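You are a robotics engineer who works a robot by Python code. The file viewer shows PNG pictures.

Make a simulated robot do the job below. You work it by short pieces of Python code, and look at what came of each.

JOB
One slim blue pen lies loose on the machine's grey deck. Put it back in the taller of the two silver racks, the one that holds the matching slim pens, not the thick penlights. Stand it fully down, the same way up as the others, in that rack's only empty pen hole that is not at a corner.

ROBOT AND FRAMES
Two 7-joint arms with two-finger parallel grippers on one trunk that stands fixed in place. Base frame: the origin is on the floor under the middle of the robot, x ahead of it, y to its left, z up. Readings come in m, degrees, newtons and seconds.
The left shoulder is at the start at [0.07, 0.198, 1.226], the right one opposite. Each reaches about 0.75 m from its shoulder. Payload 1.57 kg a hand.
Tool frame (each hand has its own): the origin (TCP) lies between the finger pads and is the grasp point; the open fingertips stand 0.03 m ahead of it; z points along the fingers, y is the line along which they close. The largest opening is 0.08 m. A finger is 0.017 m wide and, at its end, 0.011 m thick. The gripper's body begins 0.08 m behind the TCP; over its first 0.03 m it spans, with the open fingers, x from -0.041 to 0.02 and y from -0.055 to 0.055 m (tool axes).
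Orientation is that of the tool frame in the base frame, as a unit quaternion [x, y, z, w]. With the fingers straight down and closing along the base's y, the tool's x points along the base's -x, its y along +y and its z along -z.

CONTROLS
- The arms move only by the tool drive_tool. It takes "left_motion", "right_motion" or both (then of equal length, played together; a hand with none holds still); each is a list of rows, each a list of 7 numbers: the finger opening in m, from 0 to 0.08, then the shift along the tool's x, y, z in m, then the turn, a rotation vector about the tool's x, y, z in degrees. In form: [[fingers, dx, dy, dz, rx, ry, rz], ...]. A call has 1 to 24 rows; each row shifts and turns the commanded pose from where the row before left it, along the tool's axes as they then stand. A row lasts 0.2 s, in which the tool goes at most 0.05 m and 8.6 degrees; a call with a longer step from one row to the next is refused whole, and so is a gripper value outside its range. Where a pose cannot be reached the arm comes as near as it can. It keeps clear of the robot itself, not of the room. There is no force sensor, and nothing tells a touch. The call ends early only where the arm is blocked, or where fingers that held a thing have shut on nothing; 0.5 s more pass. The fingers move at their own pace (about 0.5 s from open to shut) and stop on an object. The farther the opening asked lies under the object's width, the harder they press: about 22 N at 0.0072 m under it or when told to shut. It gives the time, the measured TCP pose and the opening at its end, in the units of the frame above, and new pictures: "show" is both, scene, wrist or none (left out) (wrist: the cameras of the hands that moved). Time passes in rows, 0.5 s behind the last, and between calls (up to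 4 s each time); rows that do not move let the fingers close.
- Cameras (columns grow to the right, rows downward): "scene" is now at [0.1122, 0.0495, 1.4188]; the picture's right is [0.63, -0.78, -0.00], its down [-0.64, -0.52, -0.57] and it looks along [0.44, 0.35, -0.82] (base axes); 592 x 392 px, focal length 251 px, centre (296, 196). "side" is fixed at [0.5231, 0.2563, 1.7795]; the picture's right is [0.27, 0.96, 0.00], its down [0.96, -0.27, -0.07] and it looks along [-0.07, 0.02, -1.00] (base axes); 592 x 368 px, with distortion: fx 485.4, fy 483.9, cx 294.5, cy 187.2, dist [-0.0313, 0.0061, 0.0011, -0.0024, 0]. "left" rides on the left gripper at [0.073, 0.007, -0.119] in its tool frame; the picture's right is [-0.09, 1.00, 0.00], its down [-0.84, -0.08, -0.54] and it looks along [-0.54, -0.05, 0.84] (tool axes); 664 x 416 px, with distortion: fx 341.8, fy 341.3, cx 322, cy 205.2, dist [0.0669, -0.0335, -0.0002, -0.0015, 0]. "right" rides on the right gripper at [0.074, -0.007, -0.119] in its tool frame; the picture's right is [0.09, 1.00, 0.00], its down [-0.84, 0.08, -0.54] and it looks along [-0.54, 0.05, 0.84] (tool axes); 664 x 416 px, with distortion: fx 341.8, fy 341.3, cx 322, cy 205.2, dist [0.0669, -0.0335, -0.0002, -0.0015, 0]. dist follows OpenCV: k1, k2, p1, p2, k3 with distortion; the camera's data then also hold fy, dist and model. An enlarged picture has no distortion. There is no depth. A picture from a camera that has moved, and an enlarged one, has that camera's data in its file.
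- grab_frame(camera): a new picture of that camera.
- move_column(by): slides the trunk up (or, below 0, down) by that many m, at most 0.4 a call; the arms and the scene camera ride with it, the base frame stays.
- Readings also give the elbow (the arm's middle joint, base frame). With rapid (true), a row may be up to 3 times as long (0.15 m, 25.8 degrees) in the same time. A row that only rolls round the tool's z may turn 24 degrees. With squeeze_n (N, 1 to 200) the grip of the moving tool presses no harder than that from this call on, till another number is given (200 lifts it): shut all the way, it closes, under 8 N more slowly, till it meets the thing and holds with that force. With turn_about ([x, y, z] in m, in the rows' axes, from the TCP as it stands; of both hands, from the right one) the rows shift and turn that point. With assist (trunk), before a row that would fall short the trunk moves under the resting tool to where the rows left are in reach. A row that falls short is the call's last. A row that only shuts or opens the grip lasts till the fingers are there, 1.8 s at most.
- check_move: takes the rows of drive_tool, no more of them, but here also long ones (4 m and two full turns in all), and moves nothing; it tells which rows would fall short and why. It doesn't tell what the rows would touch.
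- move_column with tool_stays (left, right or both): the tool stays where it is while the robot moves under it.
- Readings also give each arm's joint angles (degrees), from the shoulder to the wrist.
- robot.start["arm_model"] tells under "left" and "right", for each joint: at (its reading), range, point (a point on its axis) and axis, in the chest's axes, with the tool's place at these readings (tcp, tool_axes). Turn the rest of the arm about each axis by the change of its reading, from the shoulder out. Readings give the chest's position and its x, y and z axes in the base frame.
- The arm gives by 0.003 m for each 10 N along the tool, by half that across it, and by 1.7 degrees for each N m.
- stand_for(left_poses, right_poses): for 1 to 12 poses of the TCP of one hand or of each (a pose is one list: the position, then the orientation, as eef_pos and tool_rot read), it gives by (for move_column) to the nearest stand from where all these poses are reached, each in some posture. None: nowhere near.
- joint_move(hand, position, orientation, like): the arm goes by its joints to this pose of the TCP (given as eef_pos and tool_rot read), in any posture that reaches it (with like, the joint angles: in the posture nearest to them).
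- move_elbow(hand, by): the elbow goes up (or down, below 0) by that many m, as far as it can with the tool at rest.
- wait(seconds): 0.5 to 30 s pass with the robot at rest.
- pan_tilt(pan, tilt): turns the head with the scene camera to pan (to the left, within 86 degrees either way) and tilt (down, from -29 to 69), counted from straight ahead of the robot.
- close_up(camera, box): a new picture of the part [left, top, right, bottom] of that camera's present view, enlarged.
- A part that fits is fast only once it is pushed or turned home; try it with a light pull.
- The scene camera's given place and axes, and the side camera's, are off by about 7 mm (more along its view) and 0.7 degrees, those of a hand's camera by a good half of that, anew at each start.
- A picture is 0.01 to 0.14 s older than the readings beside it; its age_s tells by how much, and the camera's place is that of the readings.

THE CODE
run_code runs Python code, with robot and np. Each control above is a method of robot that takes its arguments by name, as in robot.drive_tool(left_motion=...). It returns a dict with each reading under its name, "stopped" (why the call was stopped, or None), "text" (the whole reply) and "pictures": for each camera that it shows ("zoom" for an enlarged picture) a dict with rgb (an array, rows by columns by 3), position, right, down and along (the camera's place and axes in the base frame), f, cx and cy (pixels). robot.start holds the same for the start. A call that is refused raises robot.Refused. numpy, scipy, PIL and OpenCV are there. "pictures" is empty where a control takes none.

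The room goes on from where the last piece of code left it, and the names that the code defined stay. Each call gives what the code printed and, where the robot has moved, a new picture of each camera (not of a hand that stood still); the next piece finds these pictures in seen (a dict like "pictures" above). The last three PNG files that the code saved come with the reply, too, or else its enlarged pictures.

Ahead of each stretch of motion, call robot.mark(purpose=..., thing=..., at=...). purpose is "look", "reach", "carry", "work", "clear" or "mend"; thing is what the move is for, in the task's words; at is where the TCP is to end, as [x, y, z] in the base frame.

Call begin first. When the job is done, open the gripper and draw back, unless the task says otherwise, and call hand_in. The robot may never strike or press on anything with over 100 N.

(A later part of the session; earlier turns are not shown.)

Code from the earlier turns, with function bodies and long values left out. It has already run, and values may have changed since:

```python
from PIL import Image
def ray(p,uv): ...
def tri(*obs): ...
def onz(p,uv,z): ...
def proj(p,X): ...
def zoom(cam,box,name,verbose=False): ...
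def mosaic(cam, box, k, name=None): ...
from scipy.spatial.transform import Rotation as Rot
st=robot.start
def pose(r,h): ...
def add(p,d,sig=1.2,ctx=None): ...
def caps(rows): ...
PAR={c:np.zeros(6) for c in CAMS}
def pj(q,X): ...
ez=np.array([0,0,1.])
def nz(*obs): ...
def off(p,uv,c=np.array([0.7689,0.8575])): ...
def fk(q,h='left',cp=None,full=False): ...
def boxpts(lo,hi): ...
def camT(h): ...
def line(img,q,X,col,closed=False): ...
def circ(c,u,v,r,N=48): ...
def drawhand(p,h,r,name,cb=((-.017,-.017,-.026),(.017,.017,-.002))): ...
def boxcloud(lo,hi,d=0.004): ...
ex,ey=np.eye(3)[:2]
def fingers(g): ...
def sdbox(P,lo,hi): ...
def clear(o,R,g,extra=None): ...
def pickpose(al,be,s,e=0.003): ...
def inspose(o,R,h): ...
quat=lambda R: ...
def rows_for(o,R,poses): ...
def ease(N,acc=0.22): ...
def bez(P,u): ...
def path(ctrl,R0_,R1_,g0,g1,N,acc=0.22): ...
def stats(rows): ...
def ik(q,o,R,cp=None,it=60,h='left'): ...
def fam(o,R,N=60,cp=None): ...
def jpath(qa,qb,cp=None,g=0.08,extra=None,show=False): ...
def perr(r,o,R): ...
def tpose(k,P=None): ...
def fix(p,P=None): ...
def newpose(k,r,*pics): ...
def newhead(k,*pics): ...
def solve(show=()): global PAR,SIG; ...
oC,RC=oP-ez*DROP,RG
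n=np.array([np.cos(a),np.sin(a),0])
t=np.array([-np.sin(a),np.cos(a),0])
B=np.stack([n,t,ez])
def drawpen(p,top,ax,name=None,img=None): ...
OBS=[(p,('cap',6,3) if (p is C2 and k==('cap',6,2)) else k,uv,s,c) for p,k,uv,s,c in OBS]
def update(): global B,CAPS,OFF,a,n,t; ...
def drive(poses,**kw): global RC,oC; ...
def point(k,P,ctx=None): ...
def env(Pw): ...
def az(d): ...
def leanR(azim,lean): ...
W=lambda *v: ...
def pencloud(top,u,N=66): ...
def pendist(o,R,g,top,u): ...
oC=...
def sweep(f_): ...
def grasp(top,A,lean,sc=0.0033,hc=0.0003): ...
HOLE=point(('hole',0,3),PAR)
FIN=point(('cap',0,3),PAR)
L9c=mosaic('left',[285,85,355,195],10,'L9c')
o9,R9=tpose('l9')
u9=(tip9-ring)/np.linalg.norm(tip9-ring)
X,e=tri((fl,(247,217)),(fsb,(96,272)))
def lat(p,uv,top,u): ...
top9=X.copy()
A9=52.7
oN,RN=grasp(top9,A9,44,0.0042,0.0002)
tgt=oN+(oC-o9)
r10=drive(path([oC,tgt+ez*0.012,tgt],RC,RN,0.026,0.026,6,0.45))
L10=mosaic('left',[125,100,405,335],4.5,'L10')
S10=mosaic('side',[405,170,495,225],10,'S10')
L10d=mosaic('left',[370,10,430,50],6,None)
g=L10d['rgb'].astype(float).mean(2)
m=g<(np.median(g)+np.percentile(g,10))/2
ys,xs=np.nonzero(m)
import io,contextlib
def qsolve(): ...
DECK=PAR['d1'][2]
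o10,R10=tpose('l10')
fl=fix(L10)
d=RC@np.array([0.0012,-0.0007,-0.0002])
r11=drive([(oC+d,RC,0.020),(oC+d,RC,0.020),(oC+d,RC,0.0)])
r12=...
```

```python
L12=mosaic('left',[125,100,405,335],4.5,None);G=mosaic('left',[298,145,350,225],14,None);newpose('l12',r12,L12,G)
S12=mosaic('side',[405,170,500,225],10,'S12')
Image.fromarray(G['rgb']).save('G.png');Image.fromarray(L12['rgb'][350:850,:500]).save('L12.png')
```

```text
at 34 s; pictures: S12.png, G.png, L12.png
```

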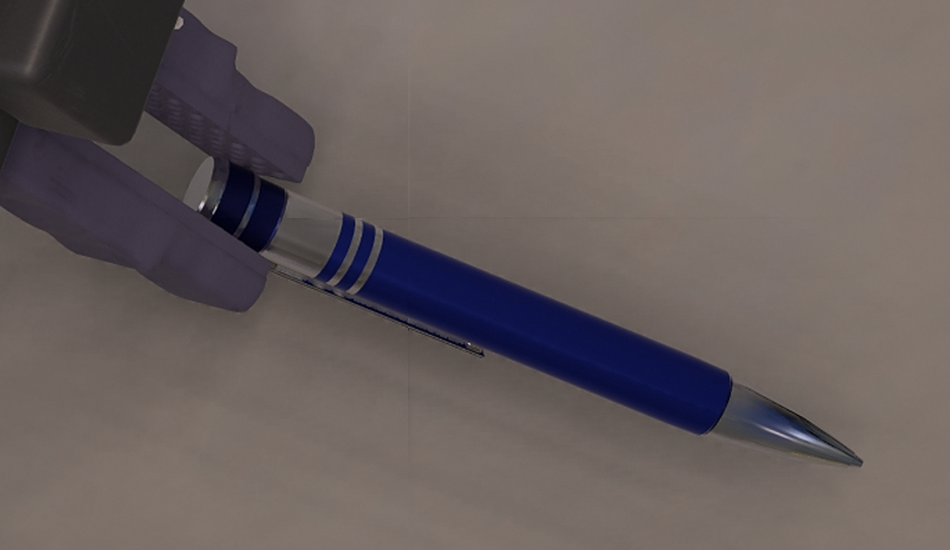

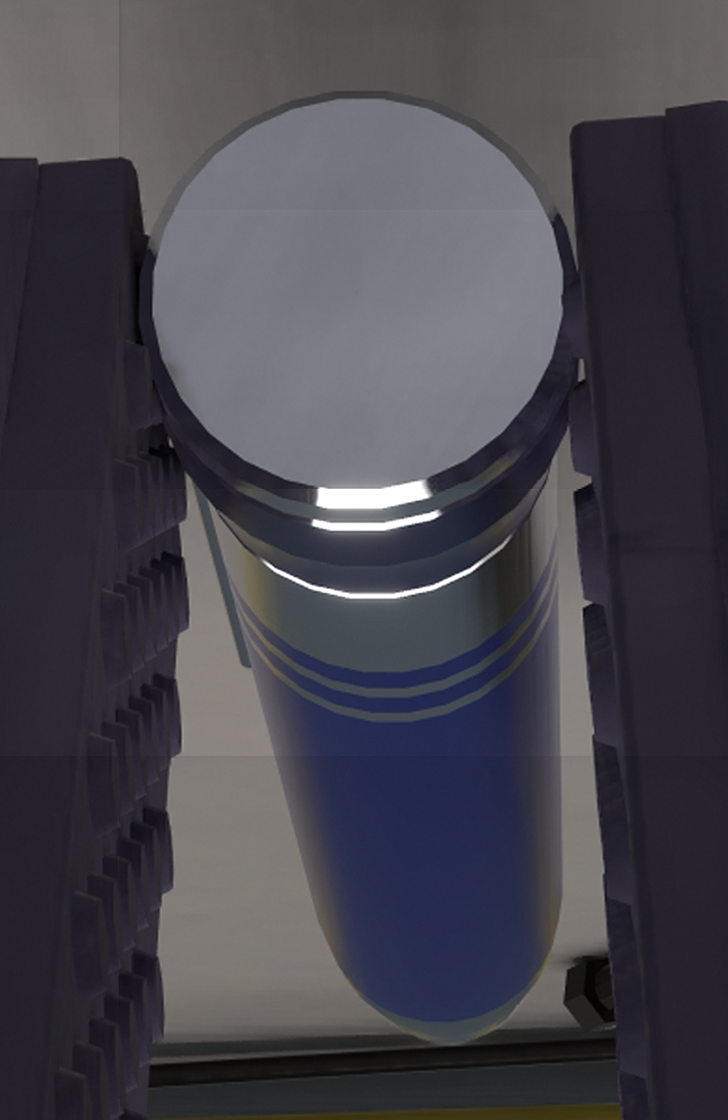

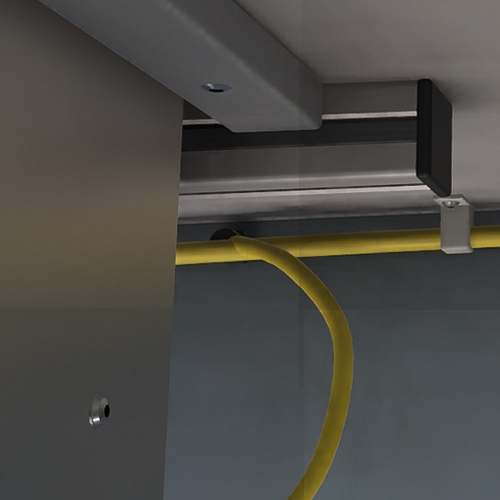

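```python
PAR['pen']=np.array([0.0068,0,0.0218,np.radians(44),0.0])
def penT(P=None):
    p=(P or PAR)['pen'];u=np.array([-np.sin(p[3]),p[4],np.cos(p[3])]);return p[:3],u/np.linalg.norm(u)
_point3=point
def point(k,P,ctx=None):
    if k[0]=='pen':
        o,R=tpose(ctx[0],P);tp,u=penT(P);return o+R@(tp+u*k[1])
    return _point3(k,P,ctx)
PL=np.linalg.norm(PAR['tip']-PAR['top']);print(PL)
add(L12,{'rs2':(216,439),'w3':(106,761)},2.5)
add(G,{('pen',0):(357.5,293)},2,('l12',0));add(G,{('pen',0.1027):(439,902)},5,('l12',0))
add(S12,{('pen',PL):(863,464),('pen',0):(196,188),('ft',-1,1):(300,183)},2,('l12',0.0139))
qsolve();print(PAR['pen'],SIG['pen'],np.degrees(PAR['pen'][3]))
def ext(p,uv,k):
    # signed distance of a ray from the held pen's axis, and the angle of that direction (0 = tool -y, + = toward the camera side)
    o,R=tpose(k);tp,u=penT();tp=o+R@tp;u=R@u;e1=-R[:,1];e1=e1-u*(e1@u);e1/=np.linalg.norm(e1);e2=np.cross(u,e1)
    c,d=ray(fix(p),uv);m=np.cross(d,u);m/=np.linalg.norm(m);s=(c-tp)@m
    m*=np.sign(s);return round(abs(s)*1000,2),round(np.degrees(np.arctan2(m@e2,m@e1)),1)
for uv in[(241,662),(198,510),(253,670),(310,900),(562,880),(559,600)]: print(uv,ext(G,uv,'l12'))
for uv in[(483,358),(487,349),(698,435),(729,374),(384,231)]: print(uv,ext(S12,uv,'l12'))
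def holdpose(th_,h,dxy=(0,0)):
    tp,u=penT();e1=-ey-u*(-ey@u);e1/=np.linalg.norm(e1);e2=np.cross(u,e1);c=np.cos(np.radians(th_))*e1+np.sin(np.radians(th_))*e2
    R=np.stack([n,np.cross(-ez,n),-ez],1)@np.stack([c,np.cross(u,c),u],1).T
    return point(('cap',0,3),PAR)+ez*h+n*dxy[0]+t*dxy[1]-R@tp,R
TH=33
oI,RI=holdpose(TH,0.143);oE,_=holdpose(TH,0);print(oI,oE,RI,clear(oE,RI,0.02)[:4])
pen_t=pencloud(*penT(),N=20)
cpN=np.array(r12['chest position'])
for nm,o in(('I',oI),):
    for r in fam(o,RI,50,cpN+ez*0.2): print(r[:7].round(),r[7:].round(3))
```

```text
0.13196467717752447
rms 0.4840638225594513
left [-0.0011 -0.0028 -0.0091  0.0012 -0.0007 -0.0074] +- [0.0002 0.0003 0.0005 0.0014 0.0013 0.0014]
rack [0.4949 0.2829 0.9622 0.7851 0.049  0.04   0.021  0.0554] +- [0.0005 0.0005 0.0006 0.0015 0.0001 0.0001 0.0002 0.0004]
[ 0.0064  0.0001  0.0218  0.7908 -0.0164] [0.0002 0.0001 0.0006 0.0031 0.0026] 45.30741609583739
(241, 662) (np.float64(7.13), np.float64(-11.5))
(198, 510) (np.float64(7.21), np.float64(-11.6))
(253, 670) (np.float64(6.72), np.float64(-11.1))
(310, 900) (np.float64(6.89), np.float64(-11.3))
(562, 880) (np.float64(6.71), np.float64(-176.9))
(559, 600) (np.float64(6.74), np.float64(-176.8))
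(483, 358) (np.float64(8.52), np.float64(9.4))
(487, 349) (np.float64(6.71), np.float64(9.5))
(698, 435) (np.float64(6.53), np.float64(9.5))
(729, 374) (np.float64(5.99), np.float64(-169.7))
(384, 231) (np.float64(6.11), np.float64(-169.7))
[0.5603 0.2025 1.137 ] [0.5603 0.2025 0.994 ] [[ 0.6903 -0.2082  0.6929]
 [-0.1351 -0.9779 -0.1593]
 [ 0.7108  0.0164 -0.7032]] [(1.2, 'fing', 'pens'), (4.5, 'fing', 'rack'), (53.1, 'bulge', 'pens'), (53.3, 'fing', 'bar')]
[ 28.  -5.  -1. 114.   4. -97. 172.] [0.211 0.175 1.084]
[ 28.  -5.  -1. 114.   4. -97. 172.] [0.211 0.175 1.084]
[ 28.  -5.  -1. 114.   4. -97. 172.] [0.211 0.175 1.084]
[ 28.  -5.  -1. 114.   4. -97. 172.] [0.211 0.175 1.084]
[ 33. -23.  11. 111. -11. -97. 156.] [0.22  0.106 1.112]
[ 33. -23.  11. 111. -11. -97. 156.] [0.22  0.106 1.112]
[  39.   55.  -39.  121.   42.  -71. -141.] [0.186 0.393 1.181]
[  48.   61.  -50.  122.   45.  -66. -136.] [0.185 0.407 1.21 ]
[  59.   66.  -64.  122.   47.  -61. -131.] [0.184 0.416 1.237]
[  62.   66.  -66.  122.   47.  -60. -131.] [0.184 0.417 1.241]
[  63.   66.  -68.  122.   48.  -60. -130.] [0.184 0.417 1.244]
[  72.   68.  -78.  122.   48.  -57. -128.] [0.184 0.42  1.26 ]
[  80.   69.  -87.  122.   49.  -55. -126.] [0.184 0.421 1.272]
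[  99.   69. -108.  122.   50.  -49. -121.] [0.184 0.422 1.3  ]
[ 106.   68. -115.  122.   50.  -47. -120.] [0.185 0.421 1.31 ]
[ 126.   63. -139.  122.   51.  -39. -112.] [0.186 0.413 1.35 ]
[ 129.   62. -143.  122.   50.  -37. -110.] [0.187 0.41  1.358]
[  27.    3.   16.  110. -164.   96.  -21.] [0.208 0.217 1.081]
[  27.   19.    6.  107. -151.   91.   -8.] [0.202 0.282 1.094]
[  29.   30.   -2.  105. -142.   85.    1.] [0.198 0.324 1.115]
[  31.   37.   -7.  104. -137.   82.    5.] [0.196 0.346 1.131]
[  61.   64.  -53.  102. -116.   60.   24.] [0.192 0.413 1.242]
[  67.   65.  -60.  101. -115.   58.   25.] [0.192 0.415 1.253]
[  69.   65.  -62.  101. -114.   58.   25.] [0.192 0.415 1.256]
[  69.   65.  -63.  101. -114.   57.   25.] [0.192 0.415 1.257]
[  73.   66.  -68.  101. -113.   56.   26.] [0.192 0.416 1.264]
[  75.   66.  -70.  101. -113.   55.   27.] [0.192 0.417 1.267]
[  76.   66.  -71.  101. -112.   55.   27.] [0.192 0.417 1.269]
[  79.   67.  -74.  101. -111.   54.   27.] [0.192 0.417 1.274]
[  84.   67.  -80.  101. -110.   53.   28.] [0.192 0.418 1.282]
[  85.   67.  -81.  101. -110.   52.   28.] [0.192 0.418 1.283]
[  85.   67.  -82.  101. -110.   52.   28.] [0.192 0.418 1.284]
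[  91.   67.  -88.  101. -109.   50.   29.] [0.193 0.418 1.293]
[  92.   67.  -90.  101. -108.   50.   29.] [0.193 0.418 1.294]
[-58. 118.  53. 100. -99.  39.  34.] [0.195 0.408 1.35 ]
[ 137.   53. -147.  100.  -91.   29.   35.] [0.198 0.389 1.392]
[-42. 128.  30. 100. -89.  27.  35.] [0.198 0.385 1.398]
at 34 s; pictures: none, as the robot has not moved
```

```python
TH=37
oI,RI=holdpose(TH,0.146);oE,_=holdpose(TH,0)
qa=np.array(r12['left_joint angles'])
for up in(0.17,0.2,0.23):
    for seed in([59,66,-64,122,47,-61,-131],[72,68,-78,122,48,-57,-128],[85,69,-92,122,49,-53,-125]):
        qb,e,el=ik(seed,oI,RI,cpN+ez*up);qe,e2,el2=ik(qb,oE,RI,cpN+ez*up)
        print(up,qb.round(),qe.round(),round(e+e2,4),jpath(qa,qb,cpN+ez*up,0.014,{'pen':pen_t}))
qb,e,el=ik([72,68,-78,122,48,-57,-128],oI,RI,cpN+ez*0.2)
jpath(qa,qb,cpN+ez*0.2,0.014,{'pen':pen_t},True)
```

```text
0.17 [  64.   63.  -62.  123.   49.  -69. -128.] [  47.   61.  -71.  114.   25.  -50. -119.] 0.0 {'len': np.float64(0.32), 'straight': np.float64(0.314), 'sink': np.float64(0.0), 'clear': (11.4, 'pen', 'pens')}
0.17 [  76.   66.  -76.  123.   51.  -64. -125.] [  59.   63.  -85.  114.   25.  -47. -113.] 0.0 {'len': np.float64(0.32), 'straight': np.float64(0.314), 'sink': np.float64(0.0), 'clear': (13.8, 'pen', 'pens')}
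0.17 [  89.   67.  -90.  123.   52.  -60. -122.] [  71.   64.  -99.  113.   24.  -44. -107.] 0.0 {'len': np.float64(0.32), 'straight': np.float64(0.314), 'sink': np.float64(0.0), 'clear': (16.8, 'pen', 'pens')}
0.2 [  60.   64.  -64.  122.   44.  -65. -126.] [  44.   59.  -73.  109.   20.  -47. -117.] 0.0 {'len': np.float64(0.315), 'straight': np.float64(0.309), 'sink': np.float64(0.0), 'clear': (16.8, 'pen', 'pens')}
0.2 [  72.   67.  -78.  123.   45.  -61. -123.] [  55.   61.  -86.  109.   20.  -44. -110.] 0.0 {'len': np.float64(0.315), 'straight': np.float64(0.309), 'sink': np.float64(0.0), 'clear': (17.9, 'pen', 'pens')}
0.2 [  85.   68.  -92.  123.   47.  -57. -119.] [  67.   62. -100.  109.   19.  -41. -103.] 0.0 {'len': np.float64(0.315), 'straight': np.float64(0.309), 'sink': np.float64(0.0), 'clear': (20.9, 'pen', 'pens')}
0.23 [  56.   64.  -66.  121.   39.  -61. -125.] [  41.   57.  -73.  105.   16.  -43. -115.] 0.0 {'len': np.float64(0.312), 'straight': np.float64(0.307), 'sink': np.float64(0.007), 'clear': (21.5, 'pen', 'pens')}
0.23 [  69.   66.  -80.  121.   40.  -57. -120.] [  52.   59.  -87.  104.   15.  -41. -107.] 0.0 {'len': np.float64(0.312), 'straight': np.float64(0.307), 'sink': np.float64(0.005), 'clear': (23.2, 'pen', 'pens')}
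0.23 [  81.   67.  -94.  122.   41.  -54. -116.] [  63.   59. -100.  104.   13.  -38.  -99.] 0.0 {'len': np.float64(0.313), 'straight': np.float64(0.307), 'sink': np.float64(0.004), 'clear': (26.2, 'pen', 'pens')}
    0.0 [0.5167 0.5046 1.1015] [ 0.4202  0.5527 -0.7197] [-0.4373 -0.5716 -0.6943] (148.9, 'fing', 'pens')
    0.08 [0.5274 0.4804 1.1017] [ 0.4619  0.5061 -0.7283] [-0.6648 -0.3461 -0.6621] (128.3, 'pen', 'pens')
    0.17 [0.5369 0.4558 1.1025] [ 0.5008  0.4572 -0.735 ] [-0.8053 -0.065  -0.5892] (92.8, 'pen', 'pens')
    0.25 [0.5453 0.4307 1.1039] [ 0.5368  0.406  -0.7396] [-0.8435  0.2383 -0.4814] (75.9, 'pen', 'pens')
    0.33 [0.5523 0.4054 1.106 ] [ 0.5695  0.353  -0.7423] [-0.7765  0.5271 -0.3452] (67.4, 'pen', 'pens')
    0.42 [0.558  0.3798 1.1086] [ 0.599   0.2982 -0.7432] [-0.6149  0.7658 -0.1883] (57.0, 'pen', 'pens')
    0.5 [0.5624 0.3541 1.1117] [ 0.6249  0.242  -0.7422] [-0.3809  0.9244 -0.0193] (44.9, 'pen', 'pens')
    0.58 [0.5654 0.3283 1.1154] [ 0.6473  0.1846 -0.7395] [-0.1057  0.9826  0.1527] (32.7, 'pen', 'pens')
    0.67 [0.5671 0.3025 1.1195] [ 0.666   0.1263 -0.7352] [0.1742 0.932  0.318 ] (23.7, 'pen', 'pens')
    0.75 [0.5674 0.2768 1.1241] [ 0.6809  0.0674 -0.7293] [0.4223 0.7774 0.4661] (17.9, 'pen', 'pens')
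    0.83 [0.5663 0.2513 1.1291] [ 0.6919  0.0081 -0.7219] [0.6063 0.5364 0.5871] (28.7, 'pen', 'pens')
    0.92 [0.5639 0.2261 1.1344] [ 0.6991 -0.0513 -0.7132] [0.7023 0.2368 0.6714] (31.9, 'pen', 'rack')
    1.0 [0.56   0.2011 1.14  ] [ 0.7023 -0.1106 -0.7032] [ 0.6981 -0.0866  0.7108] (35.4, 'pen', 'pens')
at 34 s; pictures: none, as the robot has not moved
```

```python
r13=robot.move_column(by=0.2);oC=oC+ez*0.2;print(r13['left_opening'],r13['stopped'])
if r13['left_opening']>0.012:
    r14=robot.joint_move(hand='left',position=oI.tolist(),orientation=quat(RI),like=qb.tolist());oC,RC=oI,RI
    print(r14['text']);perr(r14,oC,RC)
    L14=mosaic('left',[180,60,480,320],4.5,'L14');newpose('l14',r14,L14)
    uv=pj(fix(dict(st['pictures']['side'],cam='side')),HOLE)
    S14=mosaic('side',[uv[0]-45,uv[1]-40,uv[0]+35,uv[1]+50],10,'S14')
    C14=mosaic('scene',[310,85,420,205],9,'C14');newhead('h14',C14)
```

```text
0.0139 None
t: 41.0
left_eef_pos: [0.5608, 0.2018, 1.1408]
left_tool_rot: [0.921, -0.062, 0.384, 0.034]
left_opening: 0.0139
left_joint angles: [71.0, 66.7, -76.4, 123.5, 45.3, -61.6, -122.6]
left_elbow: [0.188, 0.415, 1.2567]
right_eef_pos: [0.33, 0.022, 1.1844]
right_tool_rot: [0.0, 1.0, -0.001, -0.001]
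right_opening: 0.08
right_joint angles: [111.4, 23.6, -85.1, 122.1, 113.7, -90.7, 99.5]
right_elbow: [0.2936, -0.2735, 1.3778]
trunk travel left (down, up): [-0.864, 0.076]
chest position: [0.0038, 0.0009, 1.2902]
chest axes: [[1.0, 0.0, -0.0023], [0.0, 1.0, -0.001], [0.0023, 0.001, 1.0]]
head pan, tilt: [38.7, 55.3]
err ntz mm [ 1.018  -0.0865  0.7888] rot(tool) [0.0248 0.0187 0.0854]
at 41 s; pictures: scene, right, left, side, L14.png, S14.png, C14.png
```

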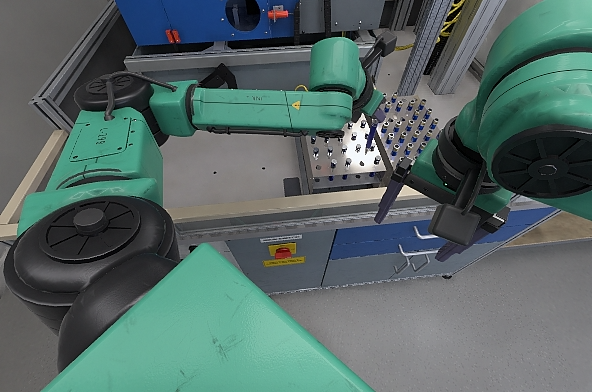

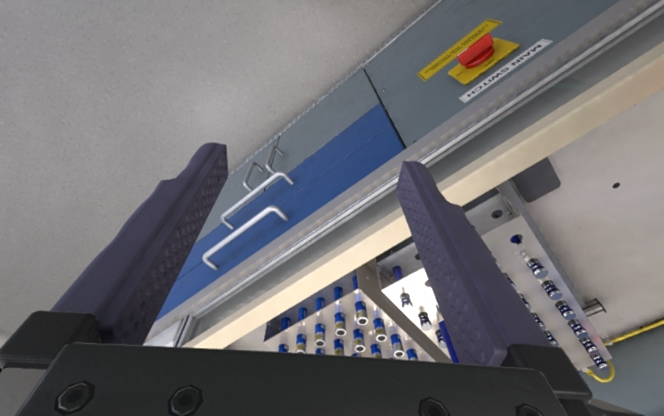

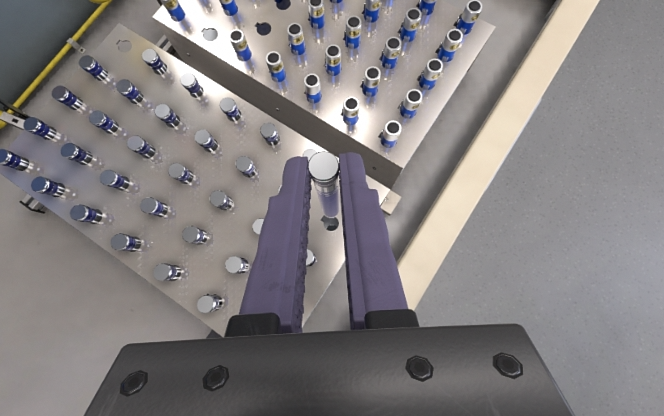

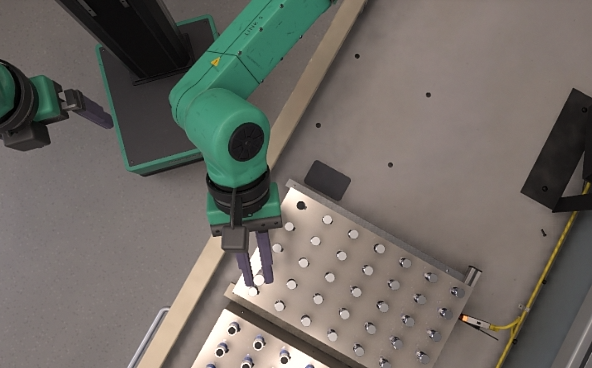

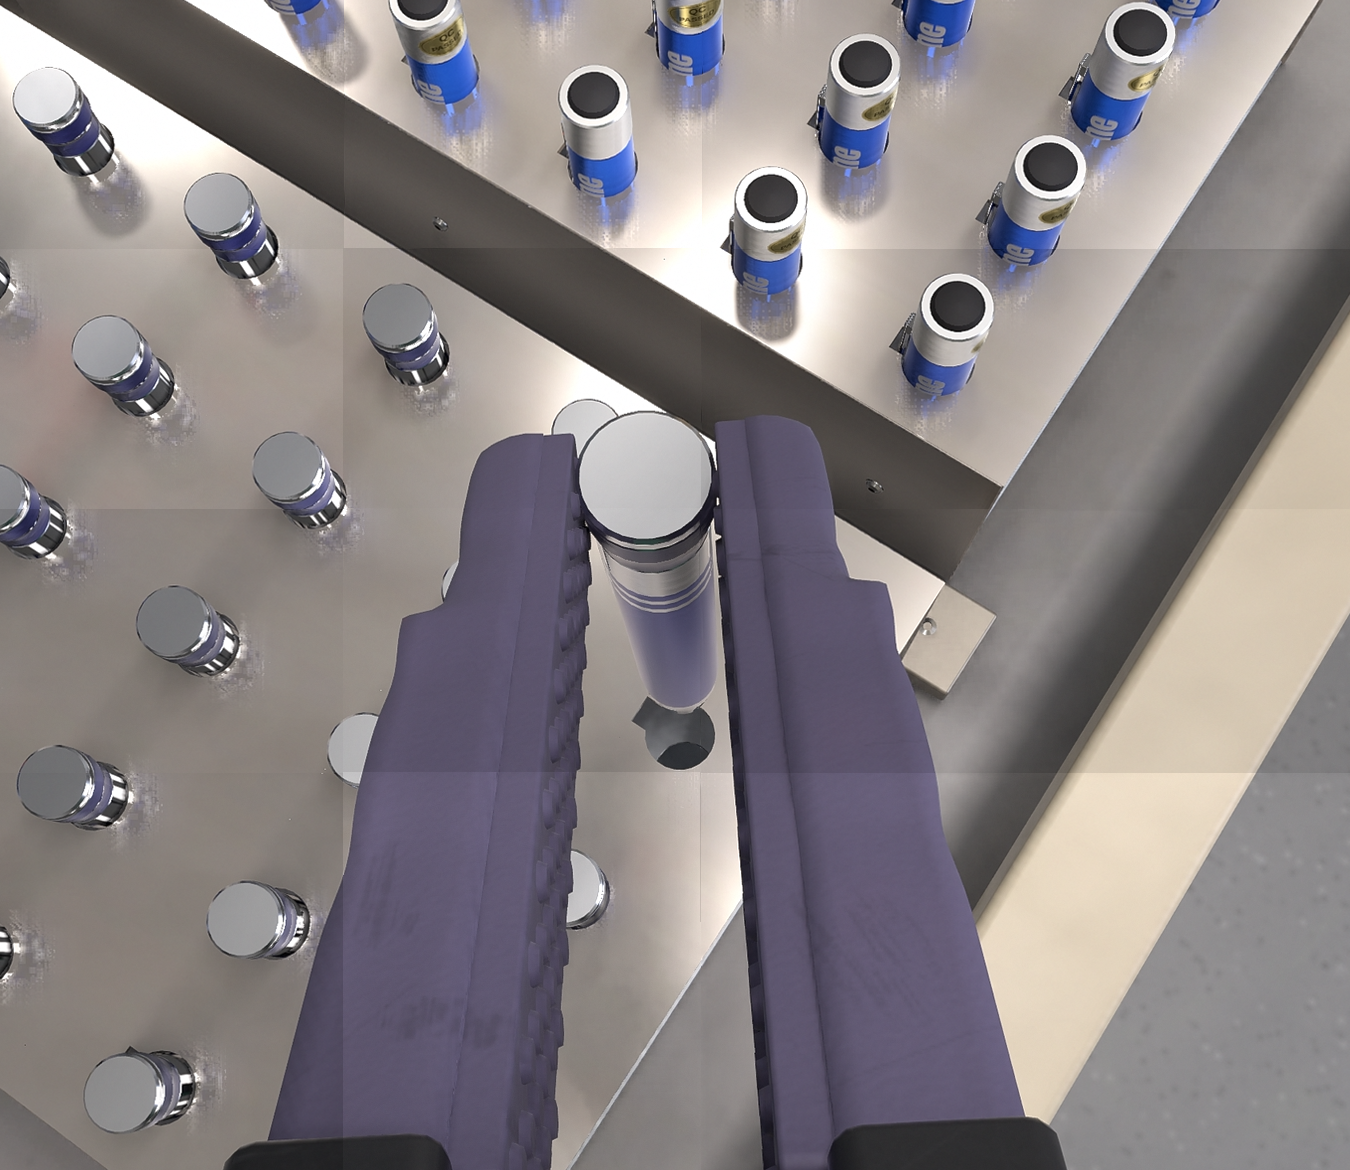

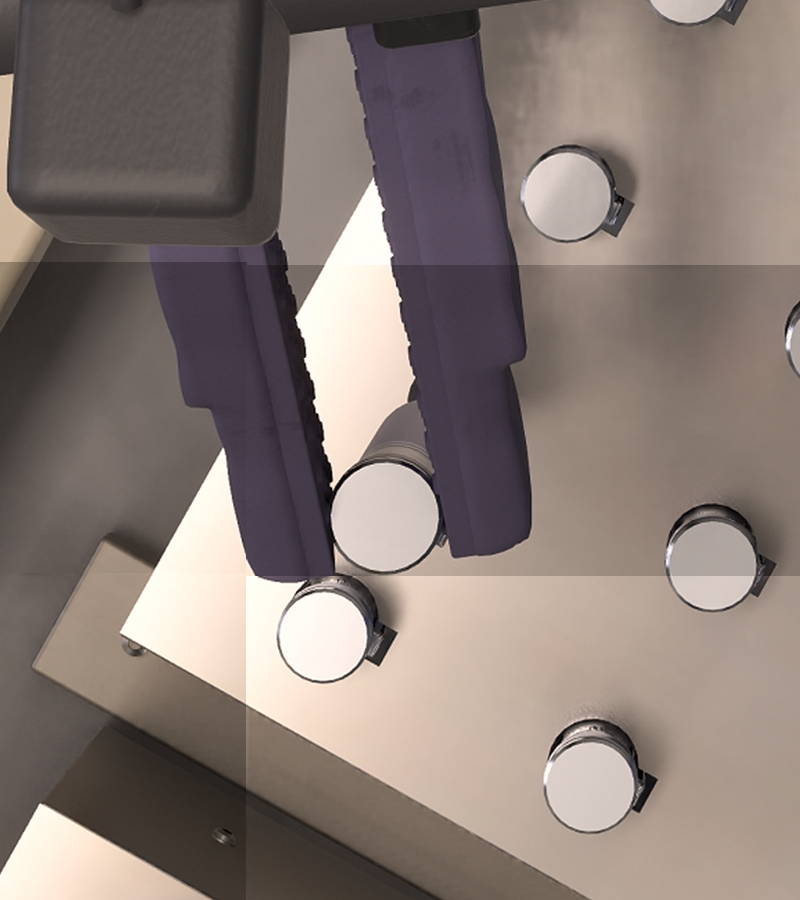

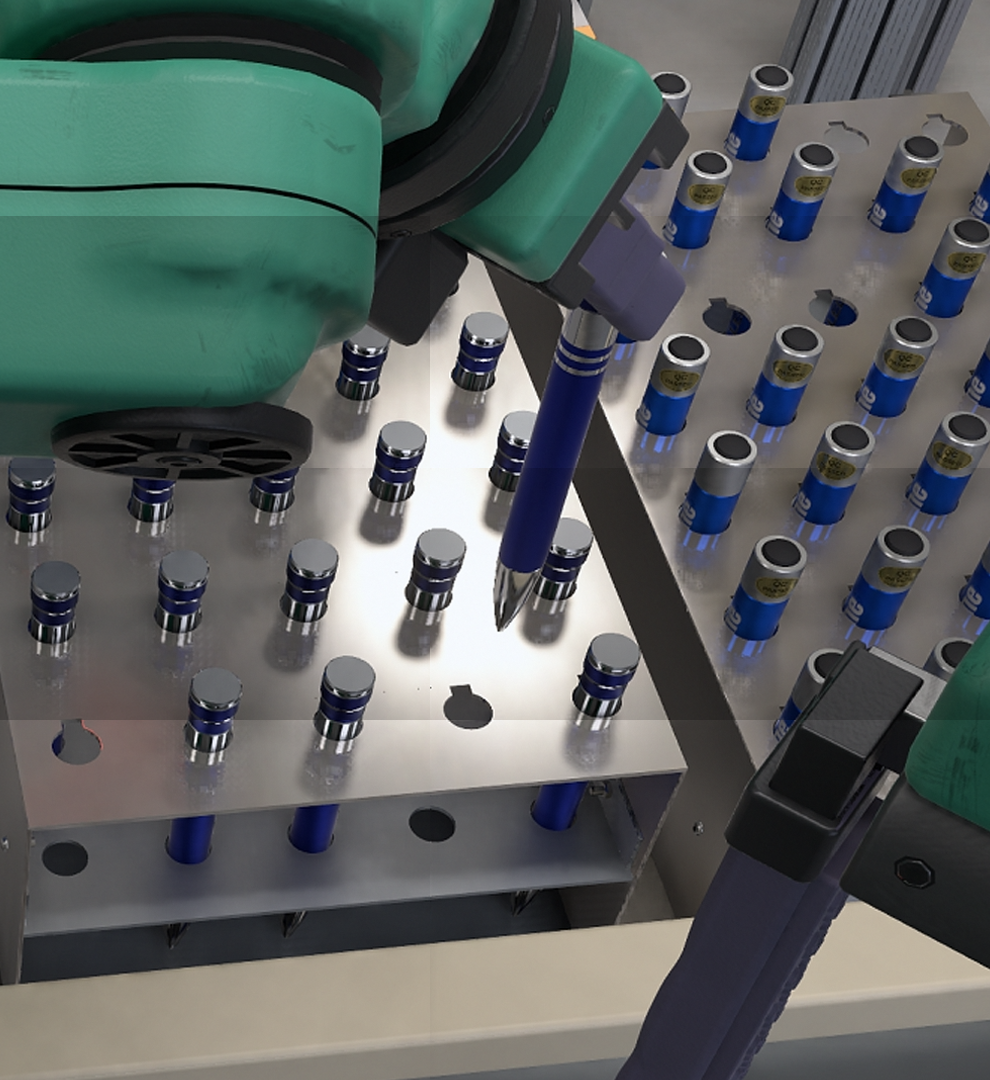

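```python
G14=mosaic('left',[298,145,350,237],14,'G14');G14['pose']='l14'
S14b=mosaic('side',[250,268,276,292],30,'S14b')
q_=fix(L14)
for k in [('cap',4,4),('cap',3,4),('cap',2,4),('cap',3,3),('cap',2,3),('cap',2,2),('cap',2,1),('cap',1,1),('cap',1,0),('hole',0,3),'NR']: print(k,pj(q_,point(k,PAR)))
```

```text
('cap', 4, 4) [ 50.1024 101.7898]
('cap', 3, 4) [222.4978 208.0658]
('cap', 2, 4) [403.1554 319.4351]
('cap', 3, 3) [111.6011 352.3714]
('cap', 2, 3) [292.9813 469.379 ]
('cap', 2, 2) [178.5421 625.1276]
('cap', 2, 1) [ 59.5852 787.0245]
('cap', 1, 1) [251.681  923.1382]
('cap', 1, 0) [ 128.6152 1098.8451]
('hole', 0, 3) [685.8387 738.5354]
NR [950.268  585.9806]
at 41 s; pictures: G14.png, S14b.png
```

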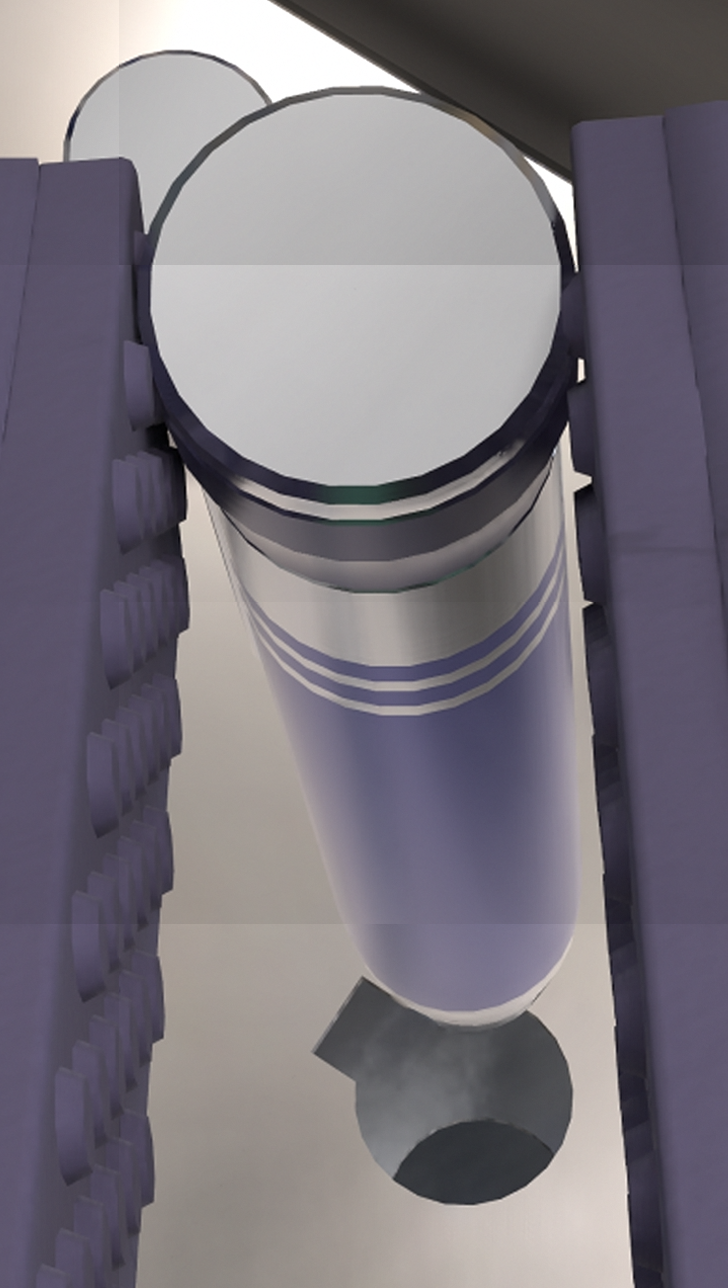

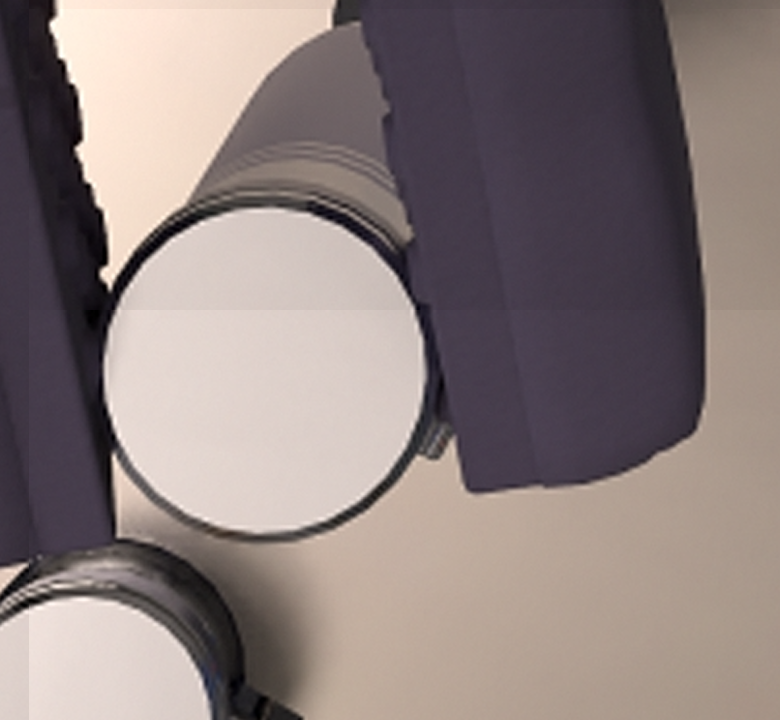

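```python
OBS=[o for o in OBS if o[1][0]!='pen']
c14=('l14',0.0139)
add(L14,{('cap',4,4):(45,98),('cap',3,4):(217,204),('cap',2,4):(397,316),('cap',3,3):(106,348),('cap',2,3):(287,466),('cap',2,2):(171,621),('cap',2,1):(54,781),('cap',1,1):(243,919),('cap',1,0):(122,1093),'NR':(945,584)},2)
add(G14,{('hole',0,3):(464,1100),('nt',0,3,1):(313,1052),('nt',0,3,-1):(361,975),('low',0,3):(478,1210)},3)
add(G14,{('pen',0):(355,290)},2,c14);add(G14,{('pen',0.1027):(461,892)},5,c14)
add(S14b,{('pen',0):(266,371)},2,c14);add(S14b,{('ft',1,-1):(468,492)},5,c14)
add(C14,{('pen',PL):(499,631)},1.5,c14)
add(C14,{('hole',0,3):(468,711),('hole',0,0):(77,746),('low',0,3):(432,824),('low',0,0):(65,858),'NR':(686,769),'NL':(29,829),('nt',0,3,1):(449,686),('nt',0,3,-1):(469,684)},1.3)
add(C14,{('cap',0,1):(216,686),('cap',0,2):(349,673),('cap',0,4):(613,650),('cap',1,0):(56,577),('cap',1,1):(185,566),('cap',1,2):(313,555),('cap',1,3):(441,544),('cap',2,3):(403,436),('cap',3,4):(486,325)},2)
qsolve();print(PAR['pen'],SIG['pen'],np.degrees(PAR['pen'][3]))
HOLE=point(('hole',0,3),PAR)
def rep(k):
    for s in(0,.06,.1027,PL): print(round(s,3),(B@(point(('pen',s),PAR,(k,0))-point(('hole',0,3),PAR))*1000).round(2))
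    o,R=tpose(k);print('true-cmd',B@(o-oC)*1000,np.degrees(Rot.from_matrix(RC.T@R).as_rotvec()))
rep('l14')
c=point(('pen',.0155),PAR,c14)
for uv in[(441,460),(453,430),(422,453)]:
    v=B@(onz(fix(S14b),uv,c[2])-c)*1000;print(uv,v,np.hypot(*v[:2]),np.degrees(np.arctan2(v[1],v[0])))
for uv in[(203,492),(237,590),(213,500),(300,770),(345,900),(579,880),(573,650)]: print(uv,ext(G14,uv,'l14'))
S14c=mosaic('side',[240,282,266,302],30,'S14c')
S14d=mosaic('side',[266,236,292,258],30,'S14d')
```

```text
rms 0.4745689692658202
left [-0.0012 -0.0028 -0.0091  0.0014 -0.0004 -0.008 ] +- [0.0002 0.0003 0.0005 0.0013 0.0012 0.0014]
rack [0.495  0.2829 0.9622 0.7855 0.049  0.04   0.0211 0.0553] +- [0.0004 0.0004 0.0006 0.0014 0.0001 0.0001 0.0002 0.0003]
[ 0.0063  0.      0.0223  0.7867 -0.0038] [0.0003 0.0001 0.0007 0.0029 0.0026] 45.072521413228344
0 [  0.08  -0.05 167.4 ]
0.06 [ -0.38  -0.74 107.4 ]
0.103 [-0.71 -1.23 64.71]
0.132 [-0.94 -1.56 35.45]
true-cmd [-0.0923 -0.0271  0.7798] [-0.0159  0.0232 -0.0219]
(441, 460) [ 8.8181 -1.4373  0.    ] 8.934437042968337 -9.257313700856233
(453, 430) [ 8.6378 -0.0249  0.    ] 8.637805383468375 -0.16523345141020956
(422, 453) [ 7.9258 -1.5798  0.    ] 8.081716406711644 -11.272645733287117
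(203, 492) (np.float64(7.02), np.float64(-13.6))
(237, 590) (np.float64(6.89), np.float64(-13.5))
(213, 500) (np.float64(6.75), np.float64(-13.3))
(300, 770) (np.float64(6.54), np.float64(-13.1))
(345, 900) (np.float64(6.24), np.float64(-12.8))
(579, 880) (np.float64(6.57), np.float64(-179.2))
(573, 650) (np.float64(6.86), np.float64(-178.8))
at 41 s; pictures: S14c.png, S14d.png
```

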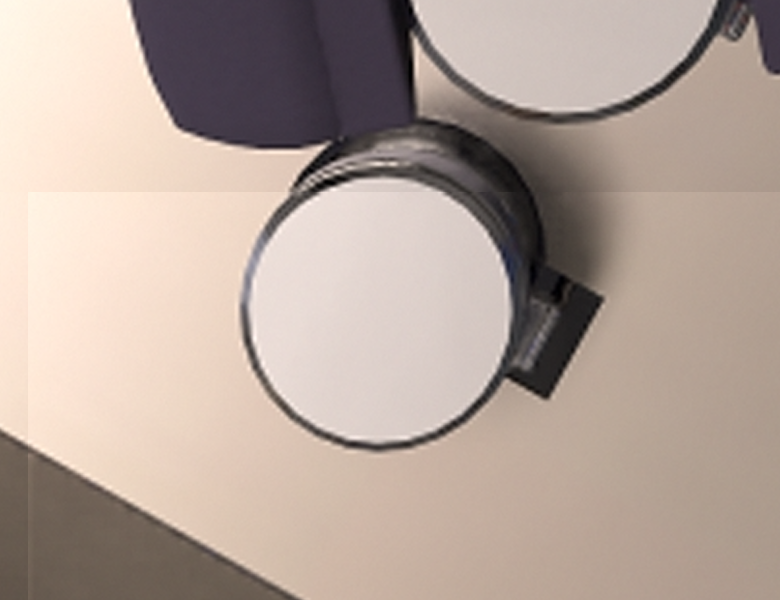

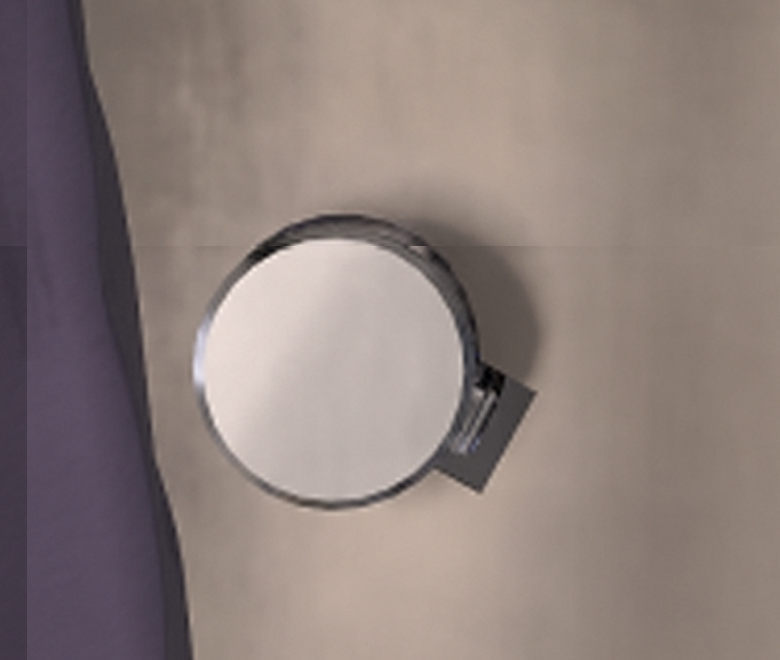

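```python
zc_=HOLE[2]+PAR['rack'][6]
for p,c,pts in[(S14d,(335,372),[(472,454),(502,392)]),(S14c,(380,310),[(529,373),(561,310)])]:
    c=onz(fix(p),c,zc_)
    for uv in pts:
        v=B@(onz(fix(p),uv,zc_-.0155)-c)*1000;print(uv,v,np.hypot(*v[:2]),np.degrees(np.arctan2(v[1],v[0])))
o,R=tpose('l14');e1=B@(-R[:,1]);print('tool -y azimuth from n',np.degrees(np.arctan2(e1[1],e1[0])))
```

```text
(472, 454) [  8.7031  -1.0908 -15.5   ] 8.771149629495197 -7.144077164783543
(502, 392) [  8.4939   2.6558 -15.5   ] 8.89946597524578 17.362938841511514
(529, 373) [  8.7055  -1.4261 -15.5   ] 8.821499040070043 -9.303168044554305
(561, 310) [  8.5666   2.3651 -15.5   ] 8.887122548152297 15.433795739552119
tool -y azimuth from n 36.98051656597246
at 41 s; pictures: none, as the robot has not moved
```

```python
TH=35.5
oA,RI=holdpose(TH,0.118);oB,_=holdpose(TH,0.045);oE,_=holdpose(TH,0)
robot.mark(purpose='carry',thing='slim blue pen',at=oE.tolist())
PP=[]
rv=Rot.from_matrix(RC.T@RI).as_rotvec()
for u in ease(13,0.2):
    h=0.146+(0.045-0.146)*u;w=min(1,u/0.25)
    o=holdpose(TH,h)[0]+(1-w)*(oC-holdpose(TH,0.146)[0])
    PP.append((o,RC@Rot.from_rotvec(rv*w).as_matrix(),0.0))
c=robot.check_move(left_motion=rows_for(oC,RC,PP+[(oE,RI,0),(oE-RI[:,2]*0.05+ez*0.08,RI,0.03)]));print(c['text'])
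if 'every row' in c['text']:
    r15=drive(PP)
    G15=mosaic('left',[298,145,350,237],10,'G15');newpose('l15',r15,G15)
    S15=mosaic('side',[245,255,290,300],20,'S15')
    C15=mosaic('scene',[335,125,392,192],14,'C15');newhead('h15',C15)
```

```text
every row is in reach
stopped None t 43.9 pos [0.5601, 0.2003, 1.0392] open 0.0139 q [58.7, 64.4, -82.1, 116.4, 28.6, -49.3, -117.0] chest [0.004, 0.0009, 1.2901]
err ntz mm [-0.7025 -0.8576 -0.4136] rot(tool) [-0.1344 -0.0898 -0.1498]
at 44 s; pictures: scene, left, side, G15.png, S15.png, C15.png
```

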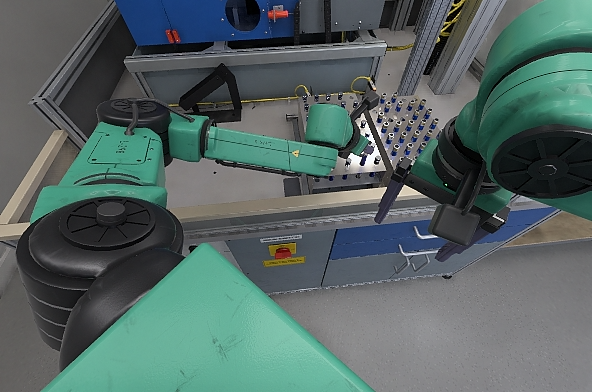

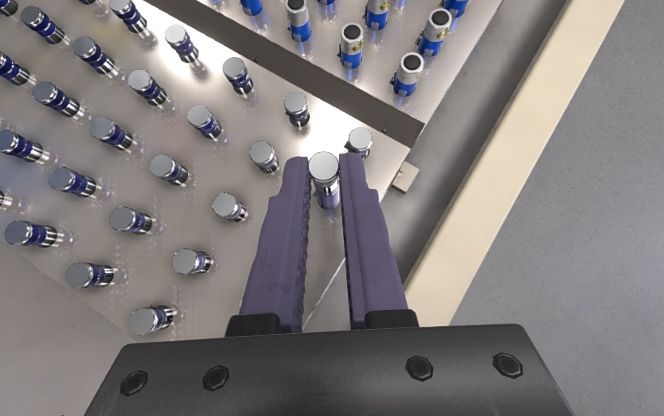

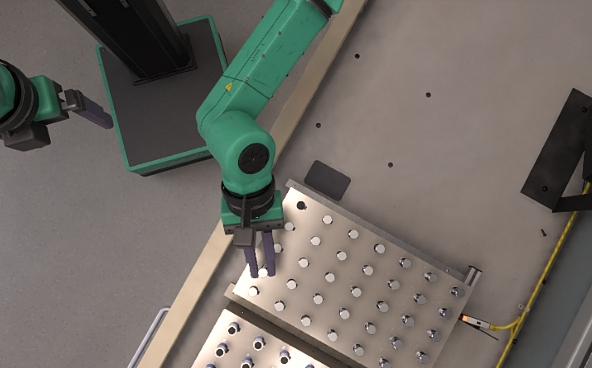

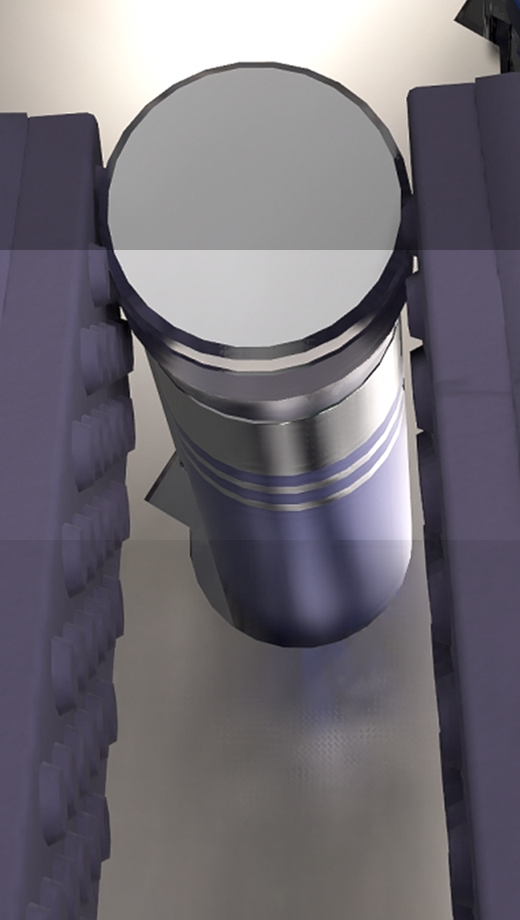

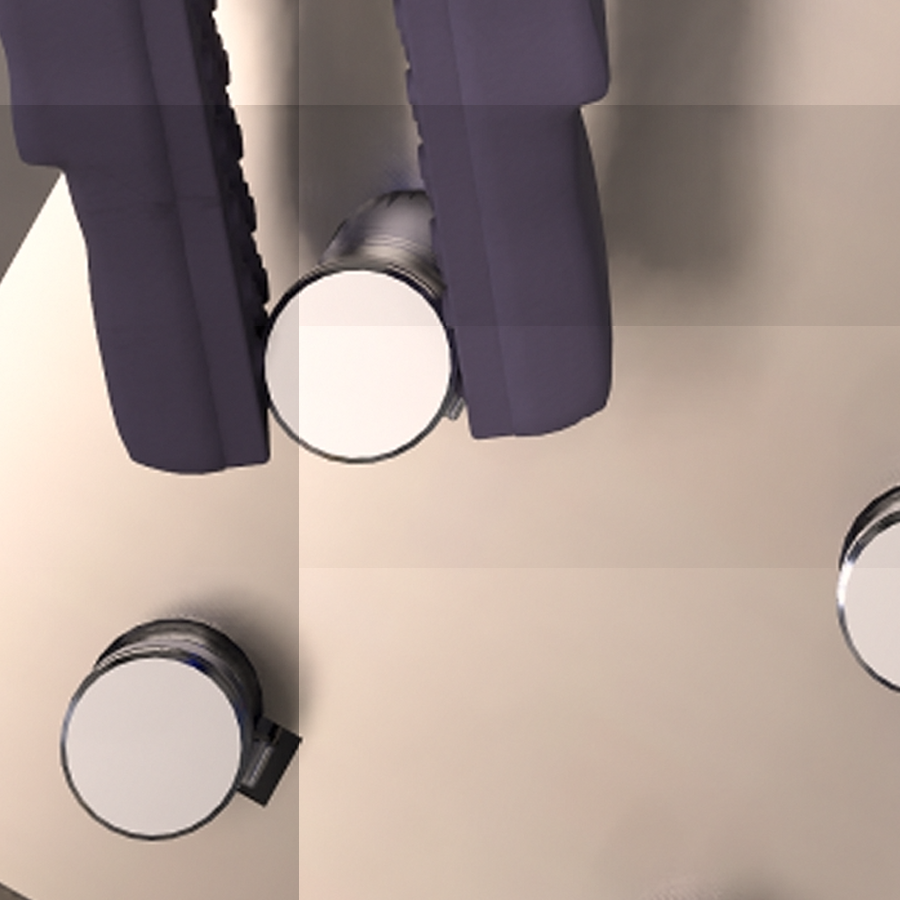

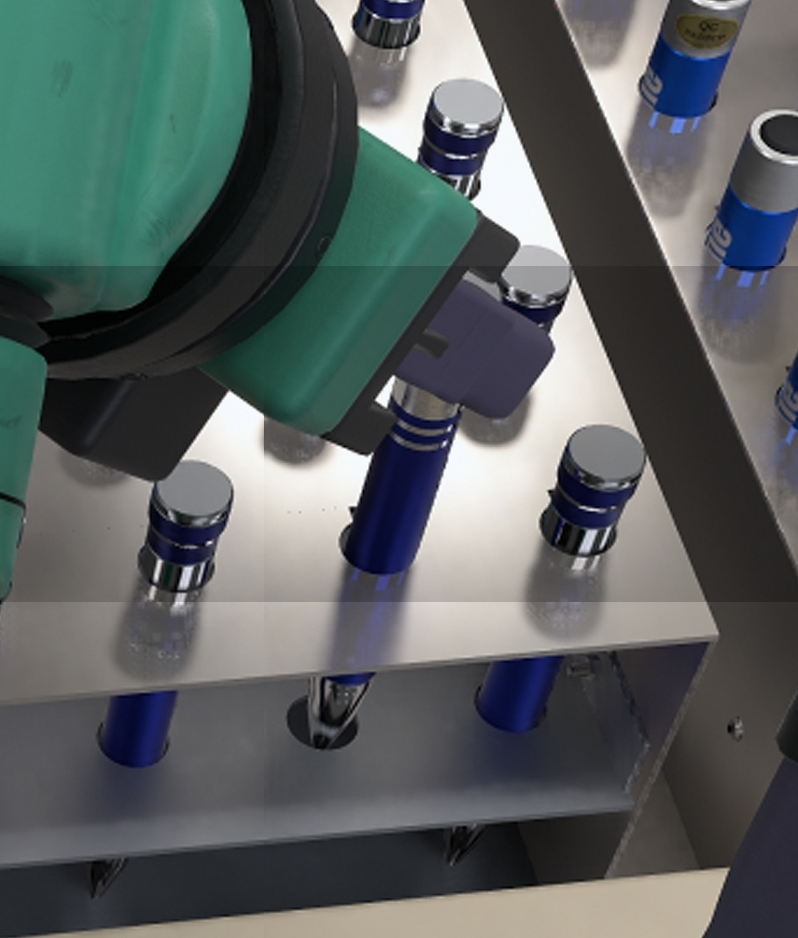

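```python
c15=('l15',0.0139)
add(S15,{('pen',0):(359,364)},1.5,c15)
add(G15,{('nt',0,3,1):(144,500),('hole',0,3):(301,541)},3)
L15=dict(seen['left'],cam='left',pose='l15')
add(L15,{('cap',1,4):(295,104),('cap',1,3):(261,153),('cap',1,2):(225,205.5),('cap',1,1):(186,261),('cap',0,4):(360,139),('cap',2,4):(234,68),('cap',2,1):(122,219),'NR':(410,148)},1)
qsolve();rep('l15')
c=point(('pen',.0155),PAR,c15)
v=B@(onz(fix(S15),(458,420),c[2])-c)*1000;print(v,np.degrees(np.arctan2(v[1],v[0])))
print(clear(*holdpose(TH,0),0.0139)[:3],clear(*holdpose(TH,0),0.019)[:3])
```

```text
rms 0.47640462768505154
left [-0.0012 -0.0028 -0.0091  0.0015 -0.0004 -0.0076] +- [0.0002 0.0003 0.0005 0.0013 0.0011 0.0013]
rack [0.495  0.2828 0.962  0.7854 0.049  0.04   0.0211 0.0553] +- [0.0004 0.0004 0.0006 0.0014 0.0001 0.0001 0.0002 0.0003]
0 [-0.16 -0.59 68.04]
0.06 [-0.33 -0.7   8.04]
0.103 [ -0.45  -0.77 -34.66]
0.132 [ -0.54  -0.83 -63.92]
true-cmd [-0.1392 -0.5565  1.6164] [-0.2302 -0.0185 -0.0423]
[ 8.7651 -1.6896  0.    ] -10.910658338978653
[(1.3, 'fing', 'pens'), (5.2, 'fing', 'rack'), (54.9, 'fing', 'bar')] [(1.3, 'fing', 'pens'), (5.2, 'fing', 'rack'), (53.3, 'fing', 'bar')]
at 44 s; pictures: none, as the robot has not moved
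```

```python
PP=[]
for u in ease(9,0.3):
    w=min(1,u/0.08)
    PP.append((holdpose(TH,0.045*(1-u)-0.0003*u,(0.0003*w,0.0006*w))[0],RC,0.0))
r16=drive(PP)
G16=mosaic('left',[215,70,435,300],4,'G16');newpose('l16',r16,G16)
C16=mosaic('scene',[335,135,392,195],14,'C16')
```

```text
stopped None t 45.8 pos [0.5604, 0.2009, 0.9943] open 0.0139 q [53.2, 61.6, -83.6, 110.4, 20.8, -44.2, -113.1] chest [0.004, 0.0008, 1.2901]
err ntz mm [-0.3137 -1.2283  0.3264] rot(tool) [-0.1344 -0.0898 -0.1498]
at 46 s; pictures: scene, left, side, G16.png, C16.png
```

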